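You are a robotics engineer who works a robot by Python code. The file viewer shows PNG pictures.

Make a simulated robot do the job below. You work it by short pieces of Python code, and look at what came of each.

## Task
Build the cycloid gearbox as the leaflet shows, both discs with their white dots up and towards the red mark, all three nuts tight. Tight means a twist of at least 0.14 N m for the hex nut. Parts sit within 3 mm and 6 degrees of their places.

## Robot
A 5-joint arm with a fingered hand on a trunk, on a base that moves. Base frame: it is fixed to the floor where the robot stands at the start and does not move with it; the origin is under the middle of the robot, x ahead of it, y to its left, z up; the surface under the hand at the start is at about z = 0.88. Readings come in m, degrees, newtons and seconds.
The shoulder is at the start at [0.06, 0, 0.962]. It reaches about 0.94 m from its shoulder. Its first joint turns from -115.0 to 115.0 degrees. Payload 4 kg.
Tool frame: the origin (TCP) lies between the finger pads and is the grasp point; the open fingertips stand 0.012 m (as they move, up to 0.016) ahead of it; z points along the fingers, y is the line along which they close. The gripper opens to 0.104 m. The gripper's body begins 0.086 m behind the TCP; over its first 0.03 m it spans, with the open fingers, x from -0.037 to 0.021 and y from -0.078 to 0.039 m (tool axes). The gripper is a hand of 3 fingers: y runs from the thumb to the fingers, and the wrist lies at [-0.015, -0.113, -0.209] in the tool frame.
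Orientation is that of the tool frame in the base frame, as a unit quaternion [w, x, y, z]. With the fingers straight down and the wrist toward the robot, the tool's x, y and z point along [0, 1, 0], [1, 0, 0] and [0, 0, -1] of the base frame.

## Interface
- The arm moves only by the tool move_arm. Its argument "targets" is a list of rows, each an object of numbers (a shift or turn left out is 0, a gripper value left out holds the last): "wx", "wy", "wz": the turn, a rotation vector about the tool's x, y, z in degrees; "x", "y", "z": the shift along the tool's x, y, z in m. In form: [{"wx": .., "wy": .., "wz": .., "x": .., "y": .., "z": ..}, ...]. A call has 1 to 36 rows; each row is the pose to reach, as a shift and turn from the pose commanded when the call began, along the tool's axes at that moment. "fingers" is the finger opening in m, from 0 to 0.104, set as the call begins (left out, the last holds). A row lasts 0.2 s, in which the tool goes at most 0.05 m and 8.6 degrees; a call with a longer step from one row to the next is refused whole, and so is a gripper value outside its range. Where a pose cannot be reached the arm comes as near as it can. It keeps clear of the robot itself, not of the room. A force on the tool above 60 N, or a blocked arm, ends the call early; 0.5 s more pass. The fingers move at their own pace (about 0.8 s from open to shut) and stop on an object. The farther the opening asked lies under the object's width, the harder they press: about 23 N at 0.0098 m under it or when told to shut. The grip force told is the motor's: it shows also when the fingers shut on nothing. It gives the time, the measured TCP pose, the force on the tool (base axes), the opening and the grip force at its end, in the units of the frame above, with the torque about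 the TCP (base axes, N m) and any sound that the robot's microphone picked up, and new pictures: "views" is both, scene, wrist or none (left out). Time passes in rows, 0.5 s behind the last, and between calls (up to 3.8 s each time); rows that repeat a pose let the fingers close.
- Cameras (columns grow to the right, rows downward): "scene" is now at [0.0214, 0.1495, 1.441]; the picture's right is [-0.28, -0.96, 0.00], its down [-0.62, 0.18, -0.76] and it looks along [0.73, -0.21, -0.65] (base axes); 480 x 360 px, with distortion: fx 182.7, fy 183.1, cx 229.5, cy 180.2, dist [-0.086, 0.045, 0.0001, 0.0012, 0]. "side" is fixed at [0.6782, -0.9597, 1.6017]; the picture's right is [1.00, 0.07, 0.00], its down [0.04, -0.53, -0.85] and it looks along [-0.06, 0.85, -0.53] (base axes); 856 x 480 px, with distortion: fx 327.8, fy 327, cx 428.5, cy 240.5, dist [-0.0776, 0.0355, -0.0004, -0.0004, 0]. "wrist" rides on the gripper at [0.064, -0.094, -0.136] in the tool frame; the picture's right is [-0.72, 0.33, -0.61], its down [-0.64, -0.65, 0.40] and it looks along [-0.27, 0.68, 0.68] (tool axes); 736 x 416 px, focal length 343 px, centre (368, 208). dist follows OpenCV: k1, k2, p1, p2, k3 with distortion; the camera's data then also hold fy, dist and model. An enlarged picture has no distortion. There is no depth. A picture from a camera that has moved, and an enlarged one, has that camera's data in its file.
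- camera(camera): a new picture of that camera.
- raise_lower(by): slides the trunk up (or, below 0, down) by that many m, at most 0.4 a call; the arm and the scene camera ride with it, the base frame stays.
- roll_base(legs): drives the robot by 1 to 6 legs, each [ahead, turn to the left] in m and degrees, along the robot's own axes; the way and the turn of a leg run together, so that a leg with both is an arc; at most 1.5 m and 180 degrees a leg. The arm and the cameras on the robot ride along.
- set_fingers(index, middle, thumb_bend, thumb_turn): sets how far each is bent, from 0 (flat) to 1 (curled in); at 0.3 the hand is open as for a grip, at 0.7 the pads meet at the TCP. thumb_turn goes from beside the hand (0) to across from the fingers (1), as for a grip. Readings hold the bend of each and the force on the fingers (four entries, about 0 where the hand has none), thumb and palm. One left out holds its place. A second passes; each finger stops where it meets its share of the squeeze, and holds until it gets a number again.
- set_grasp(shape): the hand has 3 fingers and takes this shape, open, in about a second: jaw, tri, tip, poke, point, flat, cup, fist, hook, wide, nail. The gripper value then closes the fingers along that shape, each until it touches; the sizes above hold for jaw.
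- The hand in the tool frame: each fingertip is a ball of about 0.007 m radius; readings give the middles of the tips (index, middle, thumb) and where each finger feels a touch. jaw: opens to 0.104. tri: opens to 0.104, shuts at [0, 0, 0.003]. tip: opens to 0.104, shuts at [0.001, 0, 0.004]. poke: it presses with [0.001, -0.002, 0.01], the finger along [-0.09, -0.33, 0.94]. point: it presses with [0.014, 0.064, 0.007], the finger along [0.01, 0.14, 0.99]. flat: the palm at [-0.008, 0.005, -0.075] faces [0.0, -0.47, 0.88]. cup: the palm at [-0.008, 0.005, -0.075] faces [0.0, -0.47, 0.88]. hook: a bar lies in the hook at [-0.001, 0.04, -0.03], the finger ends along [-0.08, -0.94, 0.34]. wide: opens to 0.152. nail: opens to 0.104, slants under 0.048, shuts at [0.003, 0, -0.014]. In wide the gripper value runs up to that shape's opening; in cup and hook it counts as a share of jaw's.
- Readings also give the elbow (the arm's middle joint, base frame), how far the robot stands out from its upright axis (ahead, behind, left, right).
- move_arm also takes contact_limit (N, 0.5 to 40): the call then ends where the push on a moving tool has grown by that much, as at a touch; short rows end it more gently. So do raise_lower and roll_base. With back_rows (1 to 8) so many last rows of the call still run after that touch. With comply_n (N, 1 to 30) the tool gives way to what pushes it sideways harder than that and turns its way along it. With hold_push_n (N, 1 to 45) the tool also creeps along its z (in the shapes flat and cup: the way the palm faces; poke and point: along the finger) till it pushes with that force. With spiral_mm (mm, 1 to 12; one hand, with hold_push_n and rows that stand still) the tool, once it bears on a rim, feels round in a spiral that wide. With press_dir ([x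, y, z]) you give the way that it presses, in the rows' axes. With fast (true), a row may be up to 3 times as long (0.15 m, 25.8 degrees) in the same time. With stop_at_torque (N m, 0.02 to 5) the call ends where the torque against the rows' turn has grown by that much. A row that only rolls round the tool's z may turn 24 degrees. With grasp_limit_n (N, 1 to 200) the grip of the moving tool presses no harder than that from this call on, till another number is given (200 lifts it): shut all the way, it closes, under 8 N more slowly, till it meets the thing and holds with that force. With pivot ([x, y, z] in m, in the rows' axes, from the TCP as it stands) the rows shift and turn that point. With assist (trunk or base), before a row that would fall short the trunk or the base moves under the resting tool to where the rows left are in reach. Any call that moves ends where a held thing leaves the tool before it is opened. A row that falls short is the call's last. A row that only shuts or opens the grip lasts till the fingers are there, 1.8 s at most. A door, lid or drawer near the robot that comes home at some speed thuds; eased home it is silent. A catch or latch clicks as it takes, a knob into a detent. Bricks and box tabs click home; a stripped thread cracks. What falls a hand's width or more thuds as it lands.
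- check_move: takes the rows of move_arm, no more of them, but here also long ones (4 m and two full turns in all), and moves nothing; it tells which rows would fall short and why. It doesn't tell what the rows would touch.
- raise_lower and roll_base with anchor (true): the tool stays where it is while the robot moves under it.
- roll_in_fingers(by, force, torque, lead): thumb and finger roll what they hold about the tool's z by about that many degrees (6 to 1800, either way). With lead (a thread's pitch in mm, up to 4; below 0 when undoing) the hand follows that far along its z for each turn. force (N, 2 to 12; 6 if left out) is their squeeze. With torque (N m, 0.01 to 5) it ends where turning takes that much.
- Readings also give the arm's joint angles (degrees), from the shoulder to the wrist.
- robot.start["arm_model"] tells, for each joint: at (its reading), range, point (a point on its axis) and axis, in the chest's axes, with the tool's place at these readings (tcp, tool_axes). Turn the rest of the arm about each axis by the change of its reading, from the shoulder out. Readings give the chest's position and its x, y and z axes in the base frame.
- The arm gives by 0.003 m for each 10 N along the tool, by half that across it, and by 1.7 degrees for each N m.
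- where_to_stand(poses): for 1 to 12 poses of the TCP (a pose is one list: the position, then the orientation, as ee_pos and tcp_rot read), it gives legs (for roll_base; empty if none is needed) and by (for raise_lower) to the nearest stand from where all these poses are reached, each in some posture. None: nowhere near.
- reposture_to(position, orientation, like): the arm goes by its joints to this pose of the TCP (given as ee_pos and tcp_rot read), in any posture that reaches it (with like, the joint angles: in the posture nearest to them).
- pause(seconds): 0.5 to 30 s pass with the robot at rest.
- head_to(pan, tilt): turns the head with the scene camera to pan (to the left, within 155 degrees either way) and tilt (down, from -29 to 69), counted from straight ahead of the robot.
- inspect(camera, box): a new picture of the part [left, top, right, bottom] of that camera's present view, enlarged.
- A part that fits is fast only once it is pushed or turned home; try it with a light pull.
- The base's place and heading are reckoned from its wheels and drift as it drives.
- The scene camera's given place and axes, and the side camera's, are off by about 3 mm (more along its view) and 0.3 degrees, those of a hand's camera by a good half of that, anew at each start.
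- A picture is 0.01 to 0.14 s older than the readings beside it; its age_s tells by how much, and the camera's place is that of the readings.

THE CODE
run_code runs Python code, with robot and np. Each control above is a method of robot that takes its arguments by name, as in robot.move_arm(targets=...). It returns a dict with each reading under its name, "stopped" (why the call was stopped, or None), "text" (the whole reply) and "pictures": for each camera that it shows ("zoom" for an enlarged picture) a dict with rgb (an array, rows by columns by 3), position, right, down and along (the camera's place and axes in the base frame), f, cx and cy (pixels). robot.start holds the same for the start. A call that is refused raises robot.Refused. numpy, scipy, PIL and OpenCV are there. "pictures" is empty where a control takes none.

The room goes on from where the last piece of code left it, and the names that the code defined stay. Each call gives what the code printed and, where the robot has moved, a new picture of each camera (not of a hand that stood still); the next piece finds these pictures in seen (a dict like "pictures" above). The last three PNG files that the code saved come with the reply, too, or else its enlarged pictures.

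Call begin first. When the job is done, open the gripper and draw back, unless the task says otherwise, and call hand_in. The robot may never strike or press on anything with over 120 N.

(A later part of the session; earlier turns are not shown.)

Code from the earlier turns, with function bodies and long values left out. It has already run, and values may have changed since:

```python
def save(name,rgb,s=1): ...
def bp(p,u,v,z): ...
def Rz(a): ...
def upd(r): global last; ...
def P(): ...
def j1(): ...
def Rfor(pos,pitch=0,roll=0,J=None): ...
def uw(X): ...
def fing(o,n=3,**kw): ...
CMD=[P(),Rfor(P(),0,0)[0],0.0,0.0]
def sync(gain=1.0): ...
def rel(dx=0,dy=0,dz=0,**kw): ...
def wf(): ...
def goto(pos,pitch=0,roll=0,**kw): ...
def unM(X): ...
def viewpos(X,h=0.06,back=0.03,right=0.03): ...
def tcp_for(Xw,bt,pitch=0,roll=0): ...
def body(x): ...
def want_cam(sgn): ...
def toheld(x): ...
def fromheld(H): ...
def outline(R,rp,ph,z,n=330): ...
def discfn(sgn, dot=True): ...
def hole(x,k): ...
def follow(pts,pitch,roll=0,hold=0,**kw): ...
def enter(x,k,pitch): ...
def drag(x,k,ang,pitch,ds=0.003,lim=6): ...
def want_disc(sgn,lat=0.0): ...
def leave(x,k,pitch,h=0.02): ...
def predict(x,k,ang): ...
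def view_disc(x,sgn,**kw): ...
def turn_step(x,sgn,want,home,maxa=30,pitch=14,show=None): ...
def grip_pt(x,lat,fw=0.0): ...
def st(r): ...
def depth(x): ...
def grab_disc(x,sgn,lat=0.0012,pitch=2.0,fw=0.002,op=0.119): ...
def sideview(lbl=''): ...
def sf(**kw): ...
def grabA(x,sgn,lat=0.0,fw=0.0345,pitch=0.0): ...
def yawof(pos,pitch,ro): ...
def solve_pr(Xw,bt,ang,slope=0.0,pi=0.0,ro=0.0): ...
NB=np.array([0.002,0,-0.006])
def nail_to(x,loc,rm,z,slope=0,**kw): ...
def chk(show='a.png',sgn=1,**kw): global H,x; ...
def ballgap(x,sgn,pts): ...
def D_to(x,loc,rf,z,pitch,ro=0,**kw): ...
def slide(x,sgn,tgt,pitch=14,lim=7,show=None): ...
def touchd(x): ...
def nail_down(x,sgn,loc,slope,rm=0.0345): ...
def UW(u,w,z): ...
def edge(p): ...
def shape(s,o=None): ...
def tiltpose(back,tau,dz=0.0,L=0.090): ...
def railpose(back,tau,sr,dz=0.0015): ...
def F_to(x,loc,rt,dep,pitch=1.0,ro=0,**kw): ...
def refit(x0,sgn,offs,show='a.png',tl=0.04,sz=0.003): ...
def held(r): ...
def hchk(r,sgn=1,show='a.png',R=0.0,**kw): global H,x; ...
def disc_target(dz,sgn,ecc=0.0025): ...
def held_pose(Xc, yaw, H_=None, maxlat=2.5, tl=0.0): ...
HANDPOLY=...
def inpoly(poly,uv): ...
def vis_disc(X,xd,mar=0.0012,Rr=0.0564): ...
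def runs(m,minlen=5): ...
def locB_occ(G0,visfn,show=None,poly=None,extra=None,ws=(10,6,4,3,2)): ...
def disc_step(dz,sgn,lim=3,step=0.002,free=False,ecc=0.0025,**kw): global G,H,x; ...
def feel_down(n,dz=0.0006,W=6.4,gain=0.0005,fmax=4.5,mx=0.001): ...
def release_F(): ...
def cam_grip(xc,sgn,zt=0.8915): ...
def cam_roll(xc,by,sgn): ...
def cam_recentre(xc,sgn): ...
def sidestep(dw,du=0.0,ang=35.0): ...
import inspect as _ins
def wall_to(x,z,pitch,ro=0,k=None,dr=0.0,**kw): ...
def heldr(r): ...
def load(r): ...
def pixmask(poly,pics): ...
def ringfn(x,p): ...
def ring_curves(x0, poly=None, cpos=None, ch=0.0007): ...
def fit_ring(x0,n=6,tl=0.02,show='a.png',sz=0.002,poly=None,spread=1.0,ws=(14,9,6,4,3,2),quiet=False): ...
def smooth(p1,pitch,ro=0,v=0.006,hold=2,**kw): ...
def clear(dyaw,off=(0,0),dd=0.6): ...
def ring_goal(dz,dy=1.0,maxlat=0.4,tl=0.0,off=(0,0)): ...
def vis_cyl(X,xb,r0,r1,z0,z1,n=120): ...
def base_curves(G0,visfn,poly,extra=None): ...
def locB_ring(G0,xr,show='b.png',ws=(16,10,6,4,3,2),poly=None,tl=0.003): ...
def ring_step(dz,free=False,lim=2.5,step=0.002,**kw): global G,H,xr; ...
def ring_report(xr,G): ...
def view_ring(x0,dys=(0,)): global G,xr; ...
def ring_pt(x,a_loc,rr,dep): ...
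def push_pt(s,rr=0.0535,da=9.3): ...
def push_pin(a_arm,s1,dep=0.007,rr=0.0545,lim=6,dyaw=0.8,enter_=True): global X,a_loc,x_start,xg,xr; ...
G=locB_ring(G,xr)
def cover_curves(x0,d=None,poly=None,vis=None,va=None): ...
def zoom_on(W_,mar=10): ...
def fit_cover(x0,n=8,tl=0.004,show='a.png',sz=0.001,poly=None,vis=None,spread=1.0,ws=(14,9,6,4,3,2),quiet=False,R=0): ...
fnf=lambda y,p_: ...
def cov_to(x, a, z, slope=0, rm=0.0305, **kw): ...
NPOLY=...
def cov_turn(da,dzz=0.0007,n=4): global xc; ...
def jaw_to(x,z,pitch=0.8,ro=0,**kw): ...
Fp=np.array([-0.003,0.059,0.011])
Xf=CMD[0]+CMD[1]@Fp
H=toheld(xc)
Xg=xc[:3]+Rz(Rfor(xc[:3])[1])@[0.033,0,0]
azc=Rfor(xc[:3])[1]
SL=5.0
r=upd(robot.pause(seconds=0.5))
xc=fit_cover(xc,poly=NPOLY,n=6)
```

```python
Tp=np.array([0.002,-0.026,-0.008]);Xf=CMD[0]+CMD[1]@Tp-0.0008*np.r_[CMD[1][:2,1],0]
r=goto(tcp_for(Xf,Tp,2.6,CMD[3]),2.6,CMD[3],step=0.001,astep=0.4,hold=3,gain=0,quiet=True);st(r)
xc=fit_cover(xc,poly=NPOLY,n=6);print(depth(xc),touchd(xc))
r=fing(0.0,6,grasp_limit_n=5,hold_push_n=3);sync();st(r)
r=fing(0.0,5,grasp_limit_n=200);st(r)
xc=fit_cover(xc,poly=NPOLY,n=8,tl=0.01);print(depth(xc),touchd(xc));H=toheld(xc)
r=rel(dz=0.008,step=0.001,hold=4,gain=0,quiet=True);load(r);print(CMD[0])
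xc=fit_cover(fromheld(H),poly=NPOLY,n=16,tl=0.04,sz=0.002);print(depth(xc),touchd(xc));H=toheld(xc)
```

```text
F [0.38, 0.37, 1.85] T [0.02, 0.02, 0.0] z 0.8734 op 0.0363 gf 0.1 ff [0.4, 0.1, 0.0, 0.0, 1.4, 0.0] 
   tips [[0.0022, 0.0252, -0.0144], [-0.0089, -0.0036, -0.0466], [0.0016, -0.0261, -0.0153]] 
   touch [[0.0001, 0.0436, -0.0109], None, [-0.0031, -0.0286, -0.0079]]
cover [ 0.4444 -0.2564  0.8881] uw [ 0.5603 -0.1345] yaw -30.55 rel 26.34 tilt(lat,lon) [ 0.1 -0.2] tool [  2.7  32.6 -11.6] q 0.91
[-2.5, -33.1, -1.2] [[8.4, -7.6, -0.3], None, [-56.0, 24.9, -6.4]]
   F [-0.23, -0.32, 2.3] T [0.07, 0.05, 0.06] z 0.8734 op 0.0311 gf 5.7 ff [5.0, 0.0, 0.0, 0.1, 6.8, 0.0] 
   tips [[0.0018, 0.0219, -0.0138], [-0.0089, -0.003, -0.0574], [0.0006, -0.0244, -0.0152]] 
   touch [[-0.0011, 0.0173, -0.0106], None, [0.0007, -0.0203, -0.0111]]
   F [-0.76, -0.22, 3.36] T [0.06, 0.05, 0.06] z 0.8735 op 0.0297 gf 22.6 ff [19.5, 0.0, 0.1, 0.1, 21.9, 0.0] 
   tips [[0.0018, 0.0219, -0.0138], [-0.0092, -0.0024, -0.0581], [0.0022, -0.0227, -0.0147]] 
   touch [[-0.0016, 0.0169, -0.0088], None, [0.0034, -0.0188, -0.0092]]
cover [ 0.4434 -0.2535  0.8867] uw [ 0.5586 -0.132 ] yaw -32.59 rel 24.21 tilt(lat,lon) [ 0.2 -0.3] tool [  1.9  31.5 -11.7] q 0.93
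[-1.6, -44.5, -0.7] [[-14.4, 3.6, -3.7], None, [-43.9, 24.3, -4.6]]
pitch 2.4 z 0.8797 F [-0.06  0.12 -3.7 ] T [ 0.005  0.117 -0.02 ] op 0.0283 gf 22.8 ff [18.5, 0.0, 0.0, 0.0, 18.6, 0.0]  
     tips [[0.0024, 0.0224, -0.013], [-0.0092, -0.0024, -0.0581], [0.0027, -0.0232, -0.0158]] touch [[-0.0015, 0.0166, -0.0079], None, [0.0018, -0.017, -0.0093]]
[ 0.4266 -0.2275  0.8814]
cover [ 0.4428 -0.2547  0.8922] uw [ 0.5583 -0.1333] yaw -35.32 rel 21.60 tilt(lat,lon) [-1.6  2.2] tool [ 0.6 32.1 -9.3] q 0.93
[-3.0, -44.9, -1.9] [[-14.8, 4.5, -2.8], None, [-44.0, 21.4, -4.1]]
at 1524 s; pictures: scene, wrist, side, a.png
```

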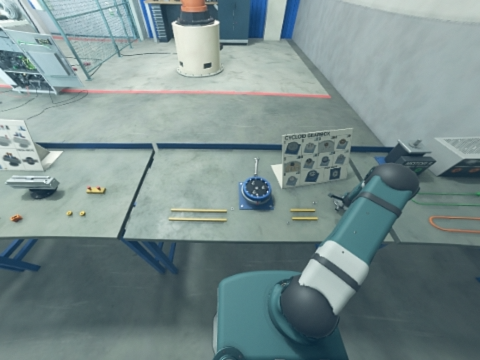

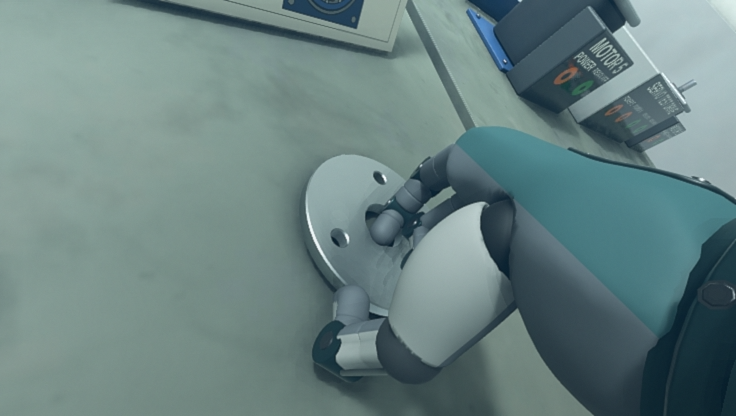

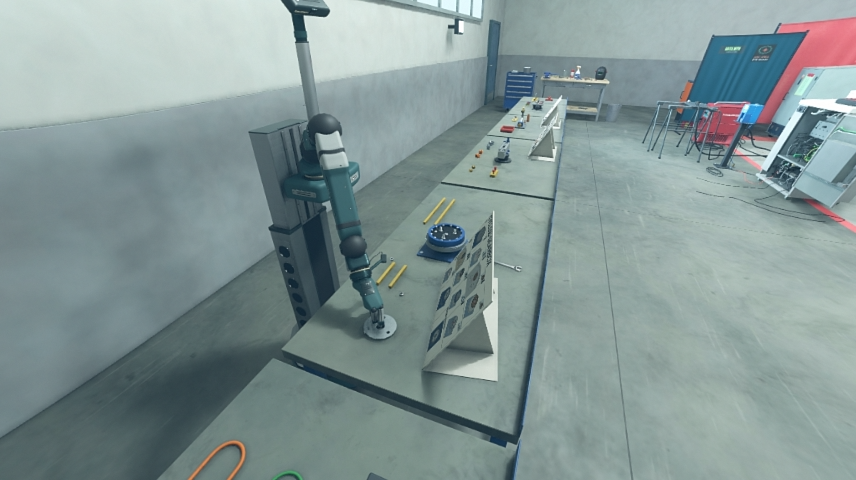

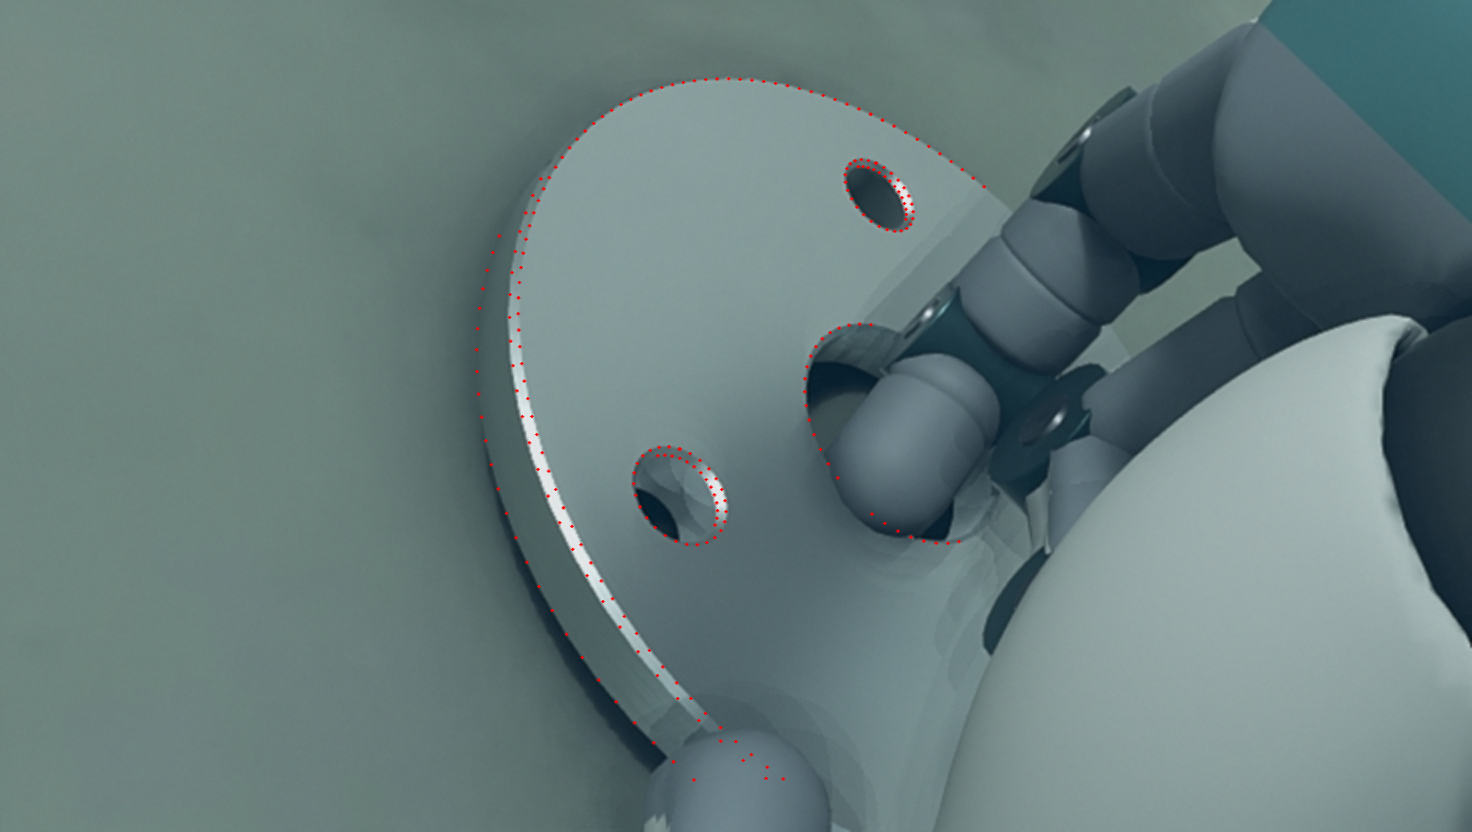

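```python
r=goto(CMD[0]+[0,0,0.003],CMD[2]+2.4,CMD[3],step=0.001,astep=0.6,hold=4,gain=0,quiet=True);load(r);print(CMD[0])
xc=fit_cover(fromheld(H),poly=NPOLY,n=16,tl=0.04,sz=0.002);print(depth(xc),touchd(xc));H=toheld(xc)
r=upd(robot.pause(seconds=10));load(r)
xc=fit_cover(fromheld(H),poly=NPOLY,n=16,tl=0.04,sz=0.002);print(depth(xc),touchd(xc));H=toheld(xc)
save('c.png',sideview(),2)
```

```text
pitch 4.5 z 0.8818 F [ 0.14 -0.08 -3.46] T [-0.004  0.122  0.02 ] op 0.0283 gf 22.5 ff [19.7, 0.0, 0.1, 0.0, 19.0, 0.0]  
     tips [[0.0024, 0.0224, -0.013], [-0.0092, -0.0024, -0.0581], [0.0016, -0.0219, -0.0151]] touch [[-0.0021, 0.0179, -0.0071], None, [0.0006, -0.0174, -0.0086]]
[ 0.4266 -0.2275  0.8844]
cover [ 0.4422 -0.2554  0.894 ] uw [ 0.5579 -0.1341] yaw -34.69 rel 22.31 tilt(lat,lon) [-2.3  3.1] tool [-0.3 32.7 -6.7] q 0.93
[-5.0, -45.0, -0.8] [[-14.1, 4.6, -1.8], None, [-44.8, 22.0, -5.1]]
pitch 4.6 z 0.8821 F [ 0.06 -0.03 -3.6 ] T [-0.017  0.011  0.   ] op 0.0272 gf 23.0 ff [20.7, 0.1, 0.0, 0.0, 22.5, 0.0]  
     tips [[0.0019, 0.0216, -0.0134], [-0.0092, -0.0024, -0.0581], [0.0028, -0.0218, -0.0139]] touch [[-0.0022, 0.0169, -0.0061], None, [0.0051, -0.0169, -0.0126]]
cover [ 0.4415 -0.2543  0.8936] uw [ 0.557  -0.1332] yaw -37.03 rel 19.96 tilt(lat,lon) [0.2 4.1] tool [-0.3 31.3 -6.4] q 0.94
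[-5.4, -45.2, 1.0] [[-13.8, 3.8, -2.7], None, [-42.9, 23.6, -1.4]]
at 1536 s; pictures: scene, wrist, side, a.png, c.png
```

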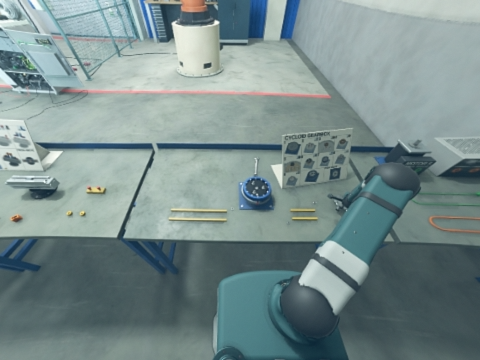

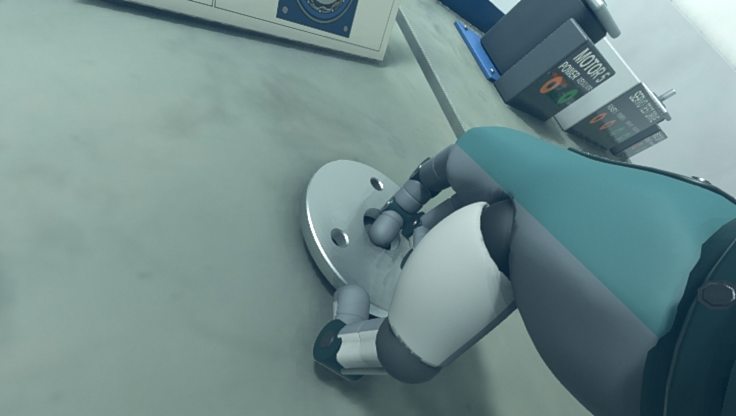

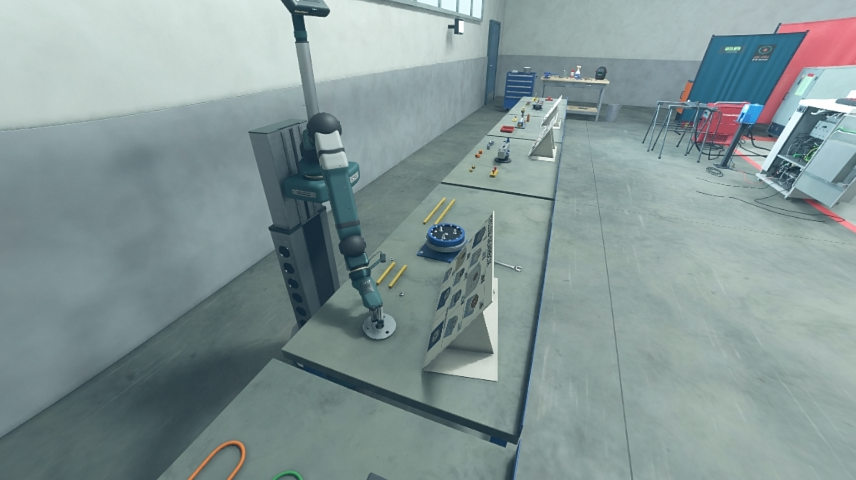

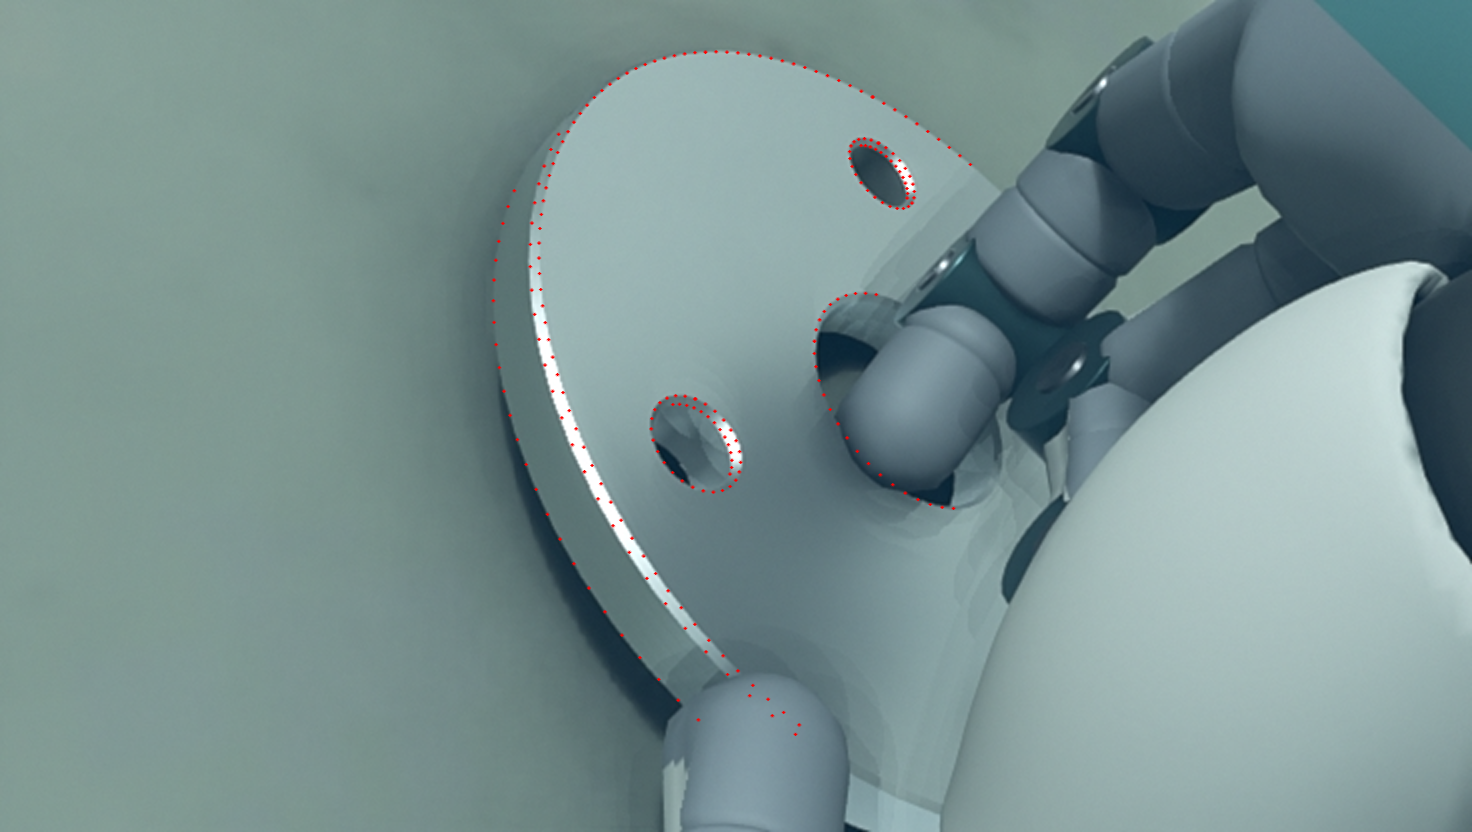

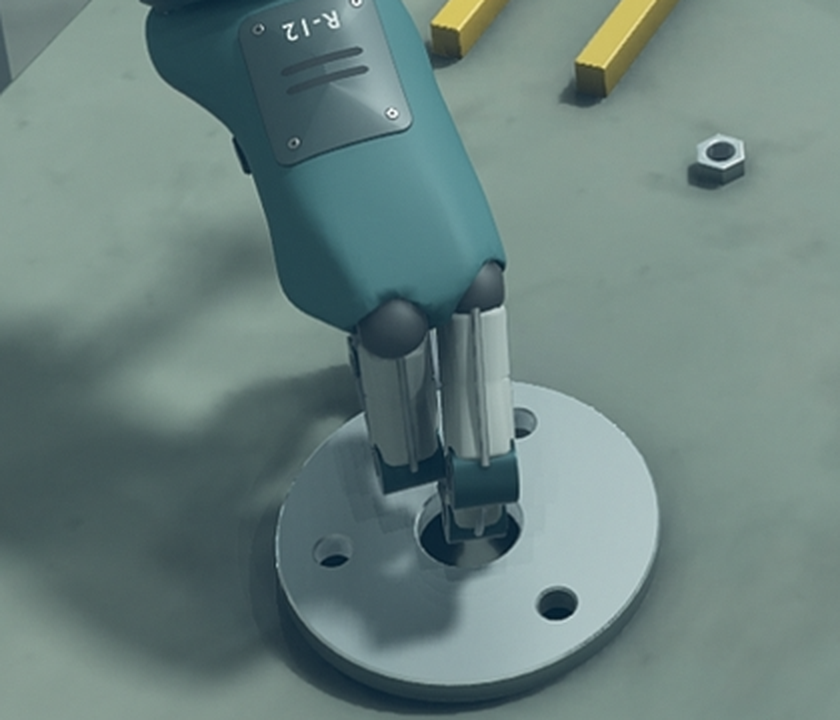

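```python
r=goto(CMD[0]+[0,0,-0.008],1.0,CMD[3],step=0.001,astep=0.6,contact_limit=6,gain=0,quiet=True,hold=2);load(r)
r=fing(0.0,3,grasp_limit_n=10)
xc=fit_cover(np.r_[xc[:2],0.8875,xc[3],0,0],poly=NPOLY,n=16,tl=0.03,sz=0.002)
r=cov_turn(12,dzz=0,n=2)
r=fing(0.036,5)
r=rel(dz=0.02,step=0.003,gain=0,quiet=True)
r=goto(viewpos(UW(0.49,0.06,0.885),0.10,0.05,0.04),0,0,step=0.015,astep=3,hold=3);sync()
pf=wf();save('a.png',pf['rgb'],2)
```

```text
pitch 0.9 z 0.8752 F [-0.13 -1.17  0.68] T [ 0.032 -0.152 -0.07 ] op 0.028 gf 23.0 ff [20.9, 0.0, 0.0, 0.1, 19.0, 0.0]  
     tips [[0.0023, 0.0202, -0.0132], [-0.0092, -0.0024, -0.0581], [0.0006, -0.0242, -0.0125]] touch [[-0.0015, 0.0166, -0.0091], None, [0.0014, -0.0189, -0.0086]]
cover [ 0.4417 -0.2537  0.8867] uw [ 0.557  -0.1325] yaw -35.90 rel 21.06 tilt(lat,lon) [ 0.1 -0.2] tool [ 0.2 30.4 -9.8] q 0.91
pitch -0.1 z 0.8773 F [0.46 0.3  3.16] T [-0.033 -0.05  -0.04 ] op 0.0282 gf 10.2 ff [10.8, 0.0, 0.0, 0.0, 9.5, 0.0]  
     tips [[0.0024, 0.0204, -0.014], [-0.0092, -0.0024, -0.0581], [0.0021, -0.024, -0.0141]] touch [[0.001, 0.0166, -0.008], None, [-0.0012, -0.0184, -0.0085]]
pitch 0.4 z 0.8777 F [0.23 0.29 2.83] T [ 0.039 -0.013 -0.05 ] op 0.0282 gf 10.2 ff [10.9, 0.0, 0.1, 0.0, 9.8, 0.1]  
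     tips [[0.0024, 0.0204, -0.014], [-0.0092, -0.0024, -0.0581], [0.0019, -0.0225, -0.0142]] touch [[-0.0001, 0.0174, -0.009], None, [-0.0006, -0.0181, -0.008]]
cover [ 0.4416 -0.2544  0.8869] uw [ 0.5571 -0.1333] yaw -27.15 rel 29.85 tilt(lat,lon) [ 0.2 -0.3] tool [ -1.   30.8 -10.1] q 0.90
[-3.6, -48.9, -4.1] [[-12.3, 5.4, -1.1], None, [-45.8, 17.4, -1.8]] [np.float64(0.5415204721805877), np.float64(-11.310940745580213)]
t 1550.3 pos [ 0.3598 -0.0445  0.986 ] pitch/roll/az -0.3 -0.2 -51.1 F [0.04, 0.08, -0.09] op 0.0363 gf 0.1
at 1550 s; pictures: scene, wrist, side, a.png
```

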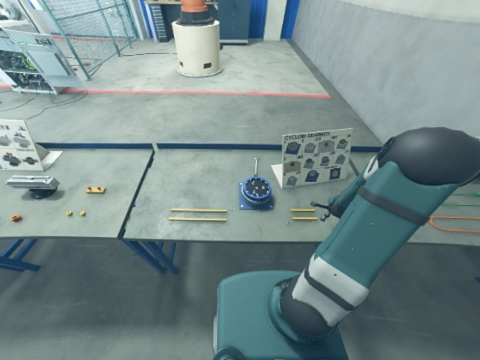

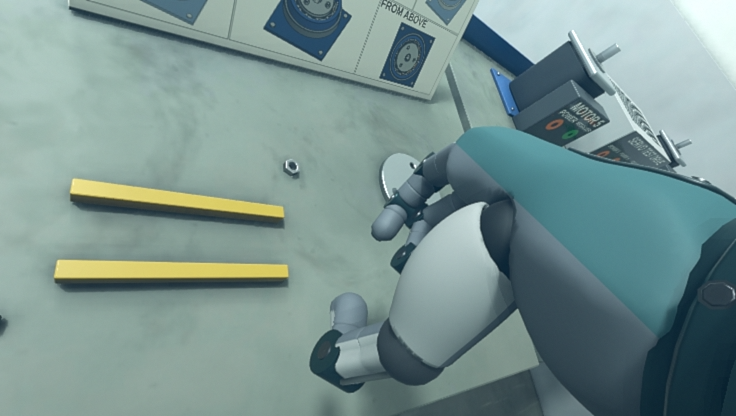

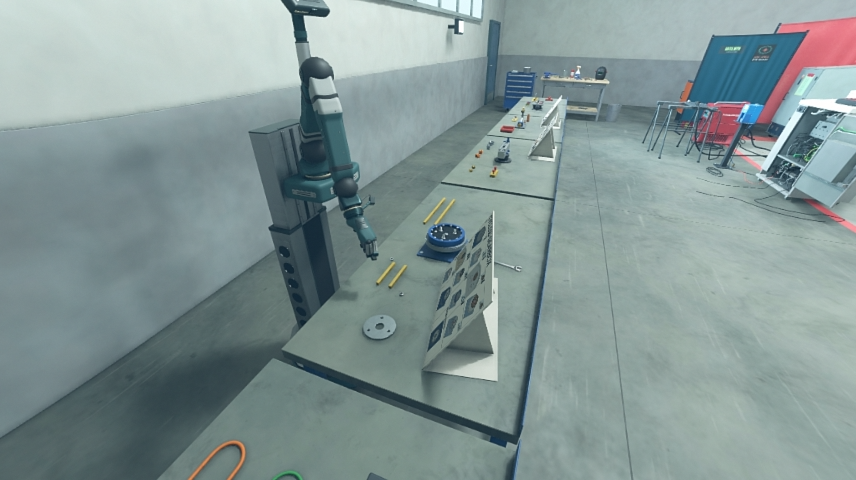

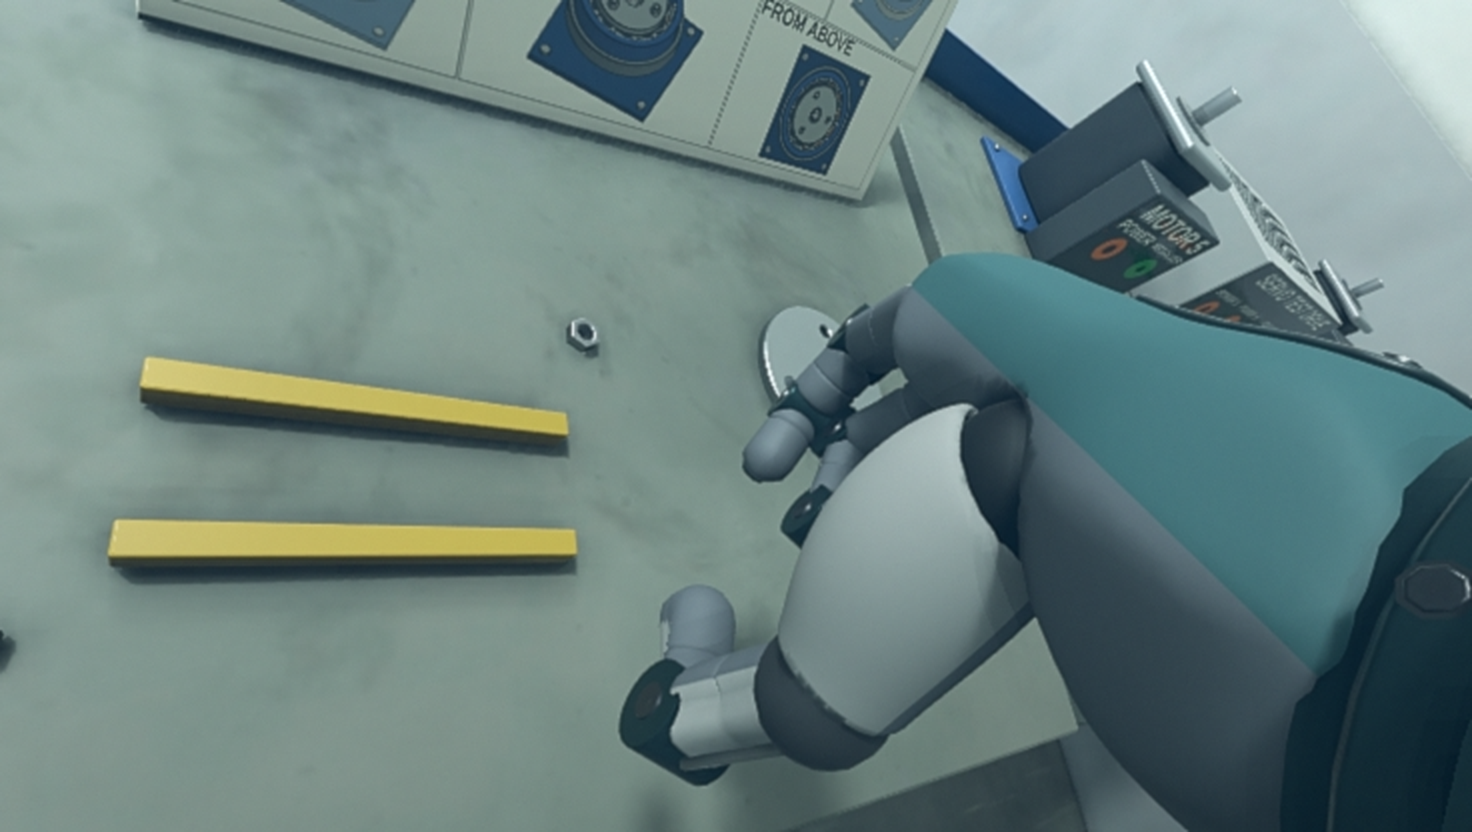

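```python
for nm,(u,v),z in [('far rail R end back',(567,413),0.8915),('far rail R end front',(568,435),0.8915),('far rail L back',(146,358),0.8915),('far rail L front',(140,388),0.8915),('near R back',(576,530),0.8915),('near R front',(577,554),0.8915),('near L back',(115,520),0.8915),('near L front',(108,556),0.8915),('nut',(584,332),0.886),('leaflet L',(142,25),0.88),('leaflet R',(862,205),0.88)]:
    X=bp(pf,u/2,v/2,z);print(nm,uw(unM(X)).round(4))
print(uw(unM(j1())))
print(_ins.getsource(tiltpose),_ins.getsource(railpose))
```

```text
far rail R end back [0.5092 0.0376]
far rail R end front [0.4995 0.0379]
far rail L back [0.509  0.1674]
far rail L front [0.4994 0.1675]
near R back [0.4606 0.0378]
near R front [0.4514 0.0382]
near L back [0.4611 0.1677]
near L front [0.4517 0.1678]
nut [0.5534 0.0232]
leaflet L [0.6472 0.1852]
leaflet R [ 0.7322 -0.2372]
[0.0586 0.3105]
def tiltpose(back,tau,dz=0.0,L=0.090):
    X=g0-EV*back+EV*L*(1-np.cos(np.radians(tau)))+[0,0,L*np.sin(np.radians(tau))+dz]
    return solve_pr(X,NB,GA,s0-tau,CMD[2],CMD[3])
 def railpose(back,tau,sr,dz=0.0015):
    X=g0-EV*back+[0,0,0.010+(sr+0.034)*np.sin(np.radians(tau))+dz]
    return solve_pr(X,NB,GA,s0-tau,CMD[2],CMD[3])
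at 1550 s; pictures: none, as the robot has not moved
```

```python
def web_grip(dyaw=0.0,SL=2.4,F=15):
    global xc,H
    azc=Rfor(xc[:3])[1];a=azc+dyaw
    r=fing(0.040,4)
    r=cov_to(xc,a,0.915,SL,step=0.015,astep=3,hold=2,quiet=True,rm=0.0315);sync(0.5)
    xc=fit_cover(xc,poly=NPOLY,n=8,quiet=True,R=0.004)
    r=cov_to(xc,a,0.897,SL,step=0.006,astep=2,hold=3,quiet=True,rm=0.0315)
    xc=fit_cover(xc,poly=NPOLY,n=8,quiet=True)
    r=cov_to(xc,a,0.8895,SL,step=0.002,hold=3,quiet=True,rm=0.0315)
    xc=fit_cover(xc,poly=NPOLY,n=8)
    r=cov_to(xc,a,0.884,SL,step=0.001,contact_limit=2.5,rm=0.032,hold=2,quiet=True);assert not r['stopped']
    r=fing(0.036,5)
    xc=fit_cover(xc,poly=NPOLY,n=8,quiet=True)
    r=cov_to(xc,a,0.876,SL,step=0.0007,contact_limit=2.5,rm=0.0325)
    r=fing(0.0,6,grasp_limit_n=5,hold_push_n=3);sync()
    r=fing(0.0,4,grasp_limit_n=F);st(r)
    xc=fit_cover(xc,poly=NPOLY,n=8,tl=0.01);print(depth(xc),touchd(xc));H=toheld(xc)
web_grip()
z0=(CMD[0]+CMD[1]@NB)[2];print(z0);SL=2.4
def cov_tilt(u,w,tau,dsl=1.0,dz=0.0):
    c=UW(u,w,0);az=Rfor(c)[1];e=Rz(az)@[1,0,0];t=np.radians(tau)
    X=c+e*(0.048-0.0795*np.cos(t));X[2]=z0+0.0795*np.sin(t)+dz
    return solve_pr(X,NB,az,SL-tau+dsl,CMD[2],0)
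u0,w0=uw(unM(xc[:3]))
r=goto(*cov_tilt(u0,w0,4,dsl=0.5,dz=0.001),step=0.001,astep=0.7,gain=0,hold=2,quiet=True);load(r)
r=goto(*cov_tilt(0.490,-0.055,4,dsl=0.5,dz=0.001),step=0.004,astep=0.7,gain=0,hold=2,quiet=True,contact_limit=5);load(r)
xc=fit_cover(fromheld(H),poly=NPOLY,n=16,tl=0.04,sz=0.002,spread=1.5);print(depth(xc),touchd(xc));H=toheld(xc)
```

```text
cover [ 0.441  -0.2545  0.8872] uw [ 0.5565 -0.1335] yaw -27.20 rel 29.85 tilt(lat,lon) [ 0.1 -0.1] tool [ 2.2 31.  -2.4] q 0.92
t 1562.8 pos [ 0.4218 -0.2287  0.8737] pitch/roll/az 2.5 -0.1 -57.2 F [0.7, 0.2, 1.0] op 0.0359 gf 0.1 STOP: stopped in row 8: the force on the tool changed by as much as was asked; the commanded pose now lies on the row's line, as far along as the tool got 
   F [-1.41, -0.64, 3.08] T [0.04, 0.0, 0.0] z 0.8735 op 0.0306 gf 15.1 ff [12.0, 0.1, 0.0, 0.0, 13.6, 0.0] 
   tips [[0.0014, 0.0217, -0.0132], [-0.0084, -0.0029, -0.0576], [0.0022, -0.0233, -0.015]] 
   touch [[-0.0016, 0.0185, -0.0092], None, [0.002, -0.0178, -0.0106]]
cover [ 0.4406 -0.2539  0.8867] uw [ 0.556  -0.1331] yaw -27.84 rel 29.19 tilt(lat,lon) [ 0.  -0.1] tool [  1.5  32.  -12. ] q 0.91
[-0.8, -44.2, -0.7] [[-13.2, 3.8, -3.4], None, [-43.2, 24.6, -3.4]]
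0.8793907468848797
pitch -1.4 z 0.8778 F [-0.53  0.22 -2.08] T [-0.008  0.005  0.01 ] op 0.0294 gf 14.8 ff [11.4, 0.0, 0.1, 0.0, 11.1, 0.1]  
     tips [[0.002, 0.0218, -0.0128], [-0.0089, -0.0033, -0.0588], [0.0022, -0.0233, -0.015]] touch [[-0.0016, 0.0176, -0.0089], None, [0.0022, -0.0184, -0.0098]]
pitch -1.2 z 0.8777 F [ 0.15 -0.05 -2.93] T [-0.011 -0.017 -0.03 ] op 0.0293 gf 14.8 ff [11.3, 0.0, 0.0, 0.0, 11.1, 0.0]  
     tips [[0.002, 0.0218, -0.0128], [-0.0089, -0.0033, -0.0588], [0.0022, -0.0233, -0.015]] touch [[0.0004, 0.0171, -0.0076], None, [0.0017, -0.0171, -0.0094]]
cover [ 0.3945 -0.164   0.8899] uw [ 0.4894 -0.057 ] yaw -30.53 rel 25.48 tilt(lat,lon) [-0.1  1.9] tool [  0.1  32.1 -10.6] q 0.93
[-2.1, -47.7, -3.6] [[-13.4, 6.7, -3.2], None, [-43.8, 22.5, -1.9]]
at 1574 s; pictures: scene, wrist, side, a.png
```

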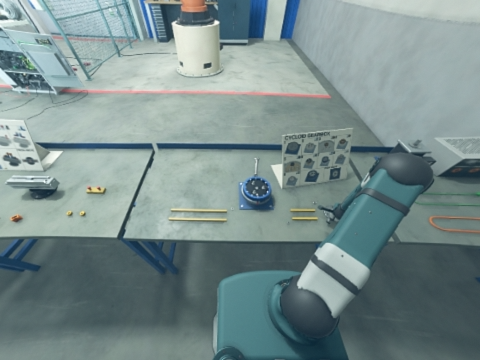

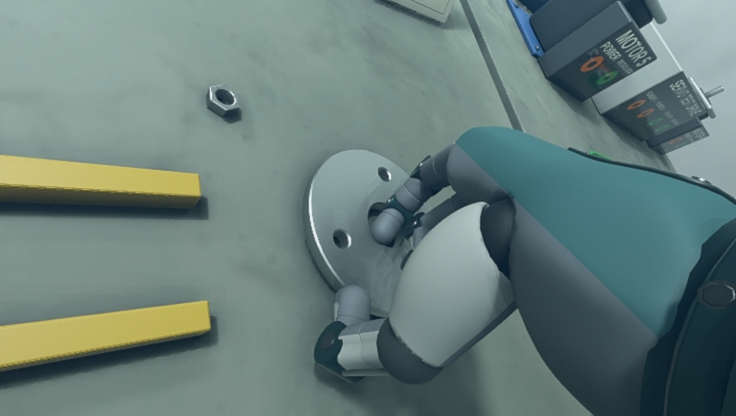

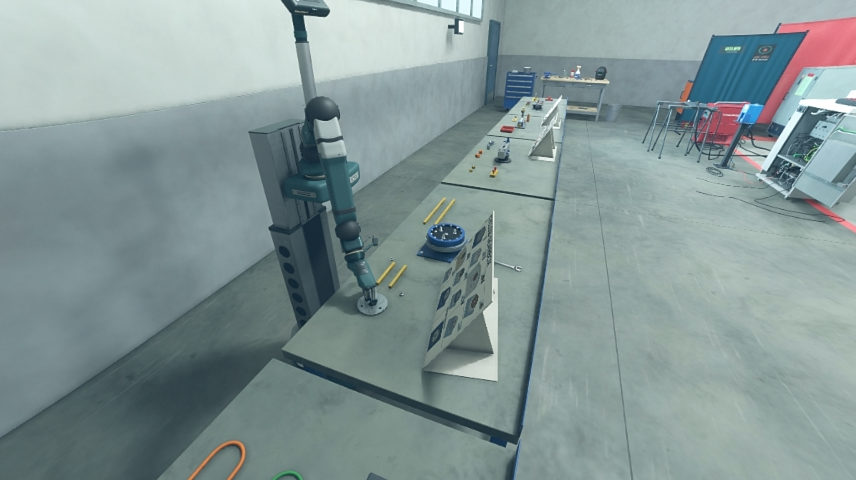

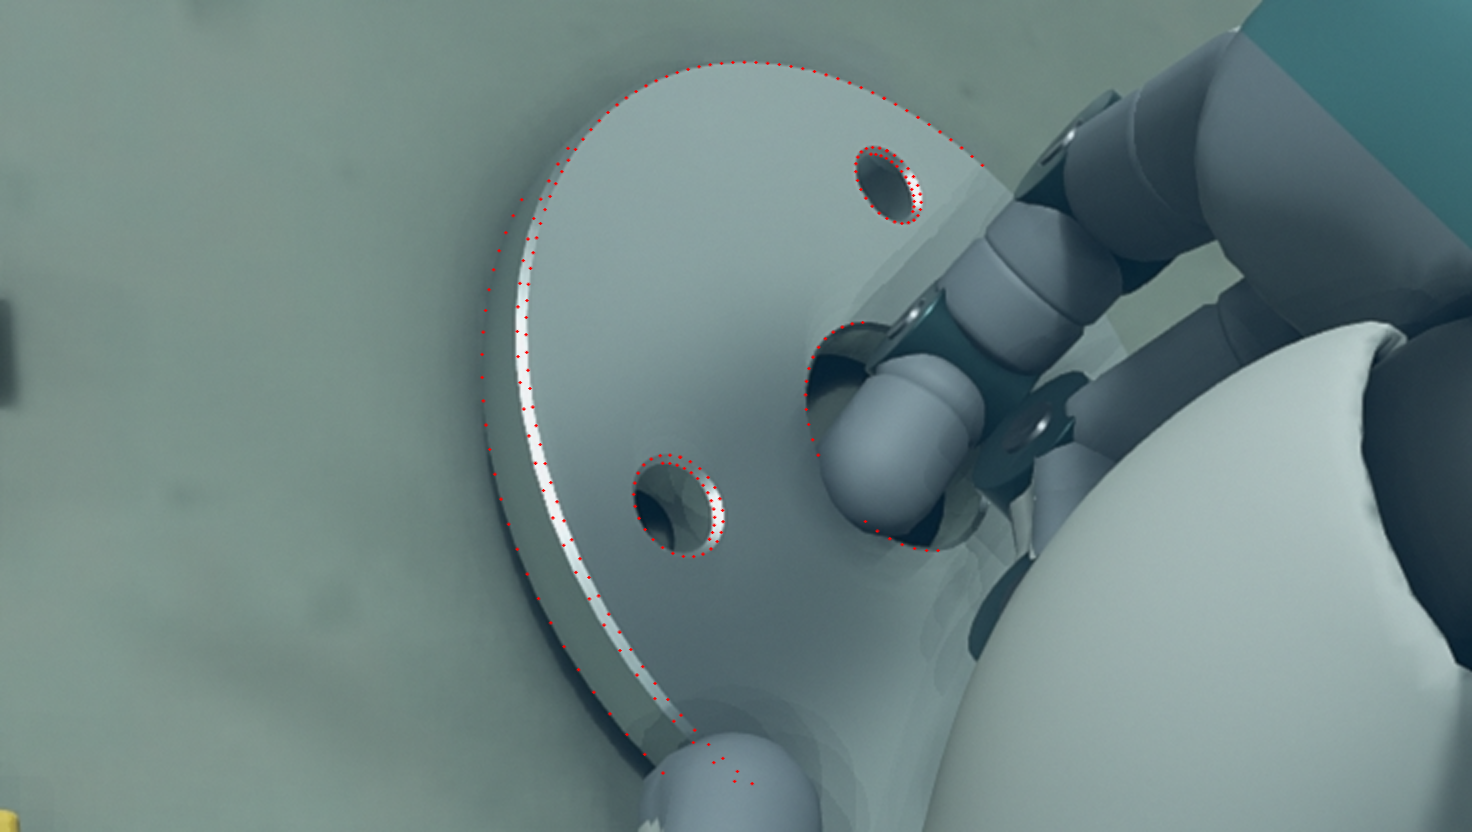

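```python
def rail_gap(x,dzc=0.0):
    R_,t_=body(x);o=[]
    for u in (0.4515,0.461,0.4995,0.509):
        Q=UW(u,0.038,0.8915-dzc);l=R_.T@(Q-t_);o.append((round(np.hypot(l[0],l[1])*1e3,1),round((-l[2]-0.008)*1e3,1)))
    return o
r=goto(*cov_tilt(0.490,-0.030,17,dsl=1.0,dz=0.004),step=0.002,astep=0.8,gain=0,hold=3,quiet=True,contact_limit=5);load(r);print(CMD[0],P())
xc=fit_cover(fromheld(H),poly=NPOLY,n=16,tl=0.04,sz=0.002,spread=1.5);print(depth(xc),touchd(xc));H=toheld(xc)
y=xc.copy();y[:3]+=UW(0.49,0.008,0)-UW(0.49,-0.03,0);print(rail_gap(y,P()[2]-CMD[0][2]))
save('c.png',sideview(),2)
```

```text
pitch -13.6 z 0.8986 F [-0.43  0.04 -3.22] T [-0.029  0.046 -0.03 ] op 0.0289 gf 15.0 ff [13.1, 0.0, 0.0, 0.0, 12.0, 0.0]  
     tips [[0.002, 0.0218, -0.0128], [-0.0087, -0.0019, -0.0595], [0.0022, -0.0233, -0.015]] touch [[-0.0004, 0.0174, -0.0079], None, [0.0002, -0.0168, -0.0082]]
[ 0.3826 -0.1154  0.9008] [ 0.3823 -0.1173  0.8986]
cover [ 0.4021 -0.1425  0.9015] uw [ 0.4916 -0.0343] yaw -29.14 rel 24.97 tilt(lat,lon) [-1.4 16.5] tool [-0.3 32.3 -8.5] q 0.94
[-3.8, -49.0, -3.7] [[-13.6, 6.1, -1.4], None, [-44.4, 20.9, -2.8]]
[(np.float64(48.4), np.float64(14.4)), (np.float64(42.0), np.float64(12.2)), (np.float64(34.3), np.float64(3.2)), (np.float64(38.2), np.float64(1.0))]
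at 1578 s; pictures: scene, wrist, side, a.png, c.png
```

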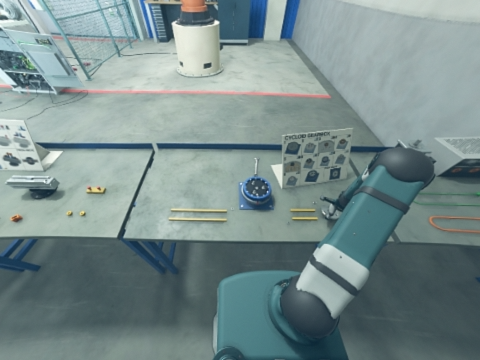

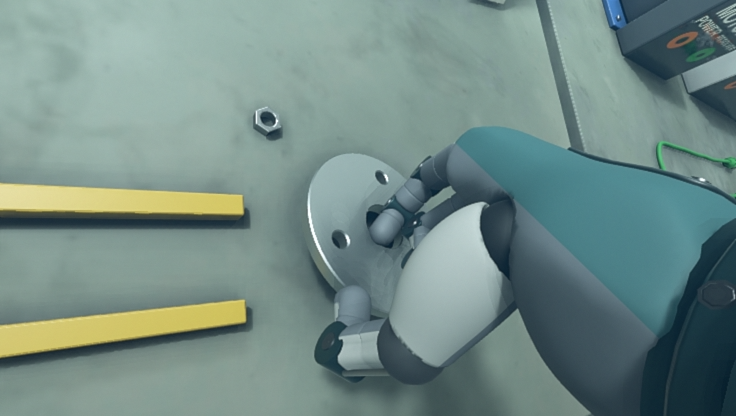

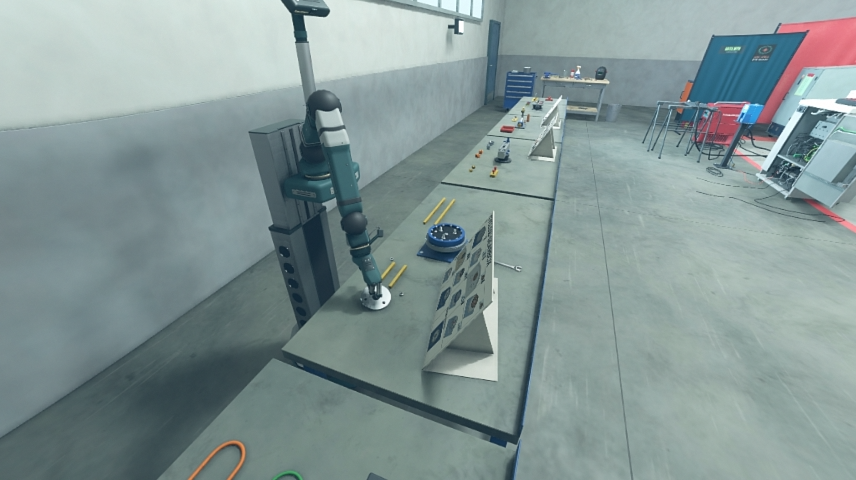

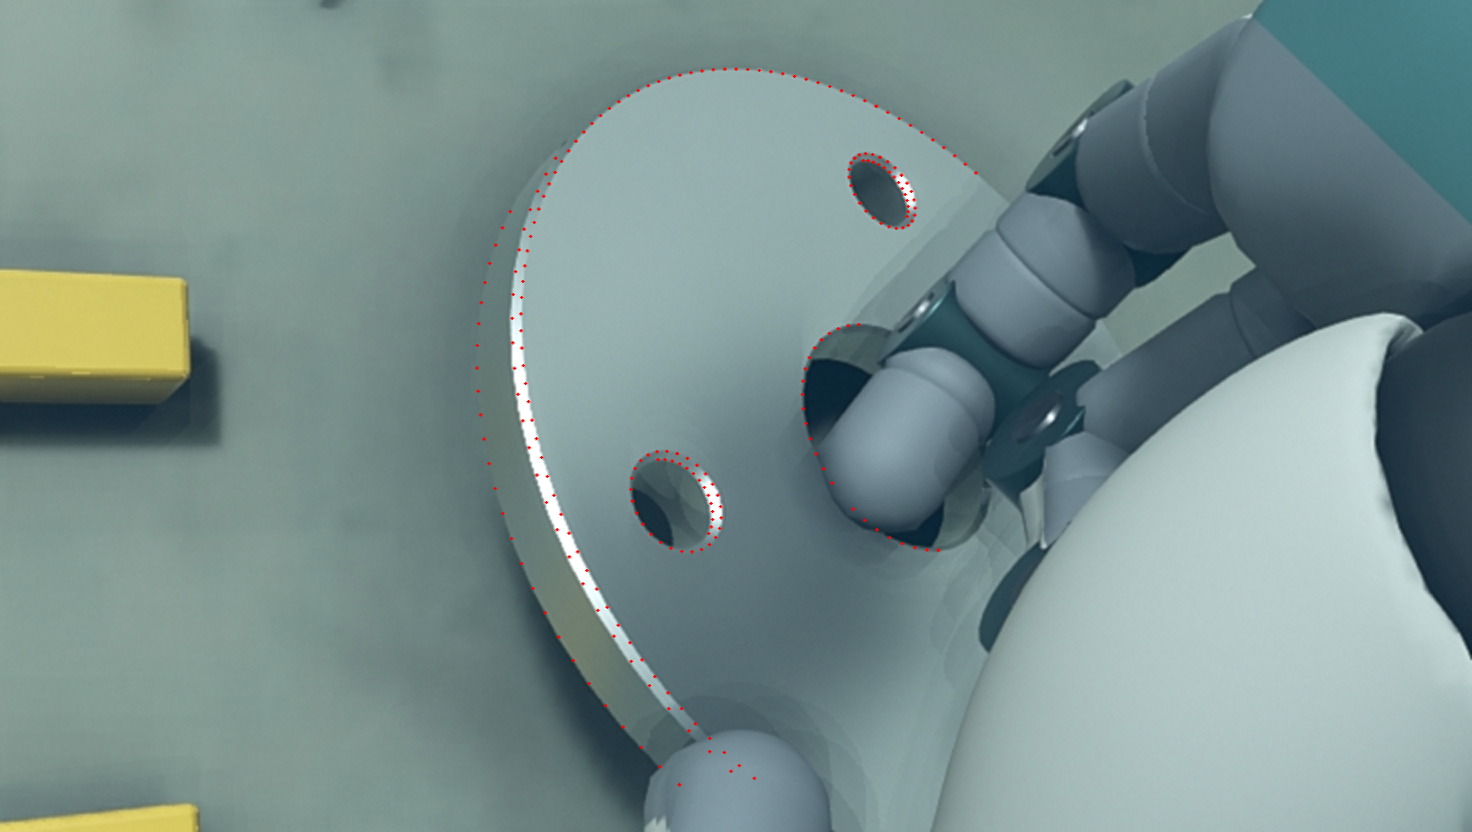

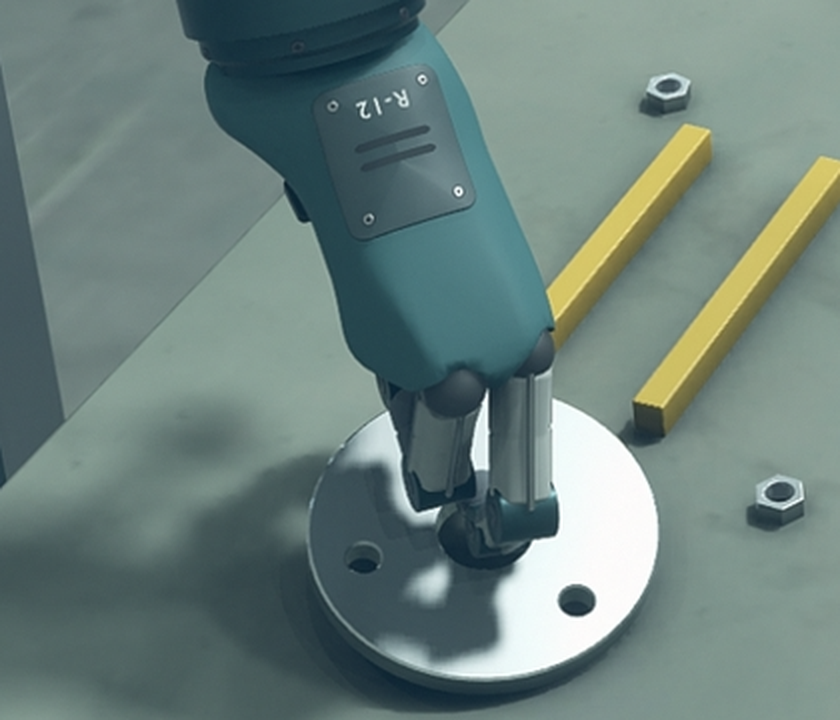

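```python
r=goto(*cov_tilt(0.488,-0.022,19,dsl=-0.5,dz=0.004),step=0.002,astep=0.8,gain=0,hold=0,quiet=True)
r=goto(*cov_tilt(0.487,0.017,19,dsl=-0.5,dz=0.004),step=0.003,astep=0.8,gain=0,hold=2,quiet=True,contact_limit=4);load(r)
xc=fit_cover(fromheld(H),poly=NPOLY,n=16,tl=0.04,sz=0.002,spread=1.5,show='b.png');print(depth(xc),touchd(xc),rail_gap(xc,P()[2]-CMD[0][2]));H=toheld(xc)
if not r['stopped']:
    p_,pi,ro=cov_tilt(0.487,0.017,8,dsl=2.0,dz=0.0)
    r=goto(p_,pi,ro,step=0.0012,astep=0.8,gain=0,hold=3,quiet=True,contact_limit=5);load(r)
    y=fromheld(H);az=Rfor(y[:3])[1];y[4:]+=(Rz(az)@np.radians([7,0,0]))[:2]
    xc=fit_cover(y,poly=NPOLY,n=30,tl=0.06,sz=0.002,spread=1.5);print(depth(xc),touchd(xc),rail_gap(xc,P()[2]-CMD[0][2]))
save('c.png',sideview(),2)
```

```text
pitch -17.4 z 0.9021 F [ 0.14 -0.04 -2.9 ] T [-0.024  0.033 -0.02 ] op 0.0291 gf 14.8 ff [14.0, 0.0, 0.1, 0.0, 12.2, 0.0]  
     tips [[0.0028, 0.0219, -0.0141], [-0.0087, -0.0019, -0.0595], [0.0022, -0.0233, -0.015]] touch [[-0.0001, 0.0187, -0.0081], None, [-0.0001, -0.0173, -0.0085]]
cover [ 0.411  -0.0963  0.9026] uw [0.4891 0.0127] yaw -25.64 rel 24.70 tilt(lat,lon) [-1.5 18.8] tool [-0.3 31.9 -8.8] q 0.95
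[-5.1, -49.5, -4.6] [[-12.0, 5.6, -1.1], None, [-44.8, 20.4, -1.7]] [(np.float64(39.8), np.float64(15.7)), (np.float64(32.8), np.float64(13.1)), (np.float64(27.0), np.float64(2.6)), (np.float64(32.7), np.float64(-0.0))]
pitch -4.8 z 0.8886 F [ 0.78 -0.78 -1.9 ] T [0.036 0.074 0.   ] op 0.0294 gf 15.2 ff [13.4, 0.0, 0.0, 0.0, 12.8, 0.0] stopped in row 17: the force on the tool changed by as much as was asked; the commanded pose now lies on the row's line, as far along as the tool got 
     tips [[0.0028, 0.0219, -0.0141], [-0.0087, -0.0019, -0.0595], [0.001, -0.0225, -0.0143]] touch [[-0.0022, 0.0164, -0.008], None, [0.0002, -0.0169, -0.0072]]
cover [ 0.4093 -0.0946  0.8942] uw [0.487  0.0139] yaw -25.37 rel 25.00 tilt(lat,lon) [8.2 7.2] tool [-0.5 31.6 -9.2] q 0.93
[-4.2, -50.5, -4.2] [[-14.6, 4.8, -1.1], None, [-43.7, 21.0, -2.7]] [(np.float64(42.3), np.float64(-0.2)), (np.float64(34.7), np.float64(-0.4)), (np.float64(26.4), np.float64(-1.1)), (np.float64(32.0), np.float64(-1.2))]
at 1587 s; pictures: scene, wrist, side, b.png, a.png, c.png
```

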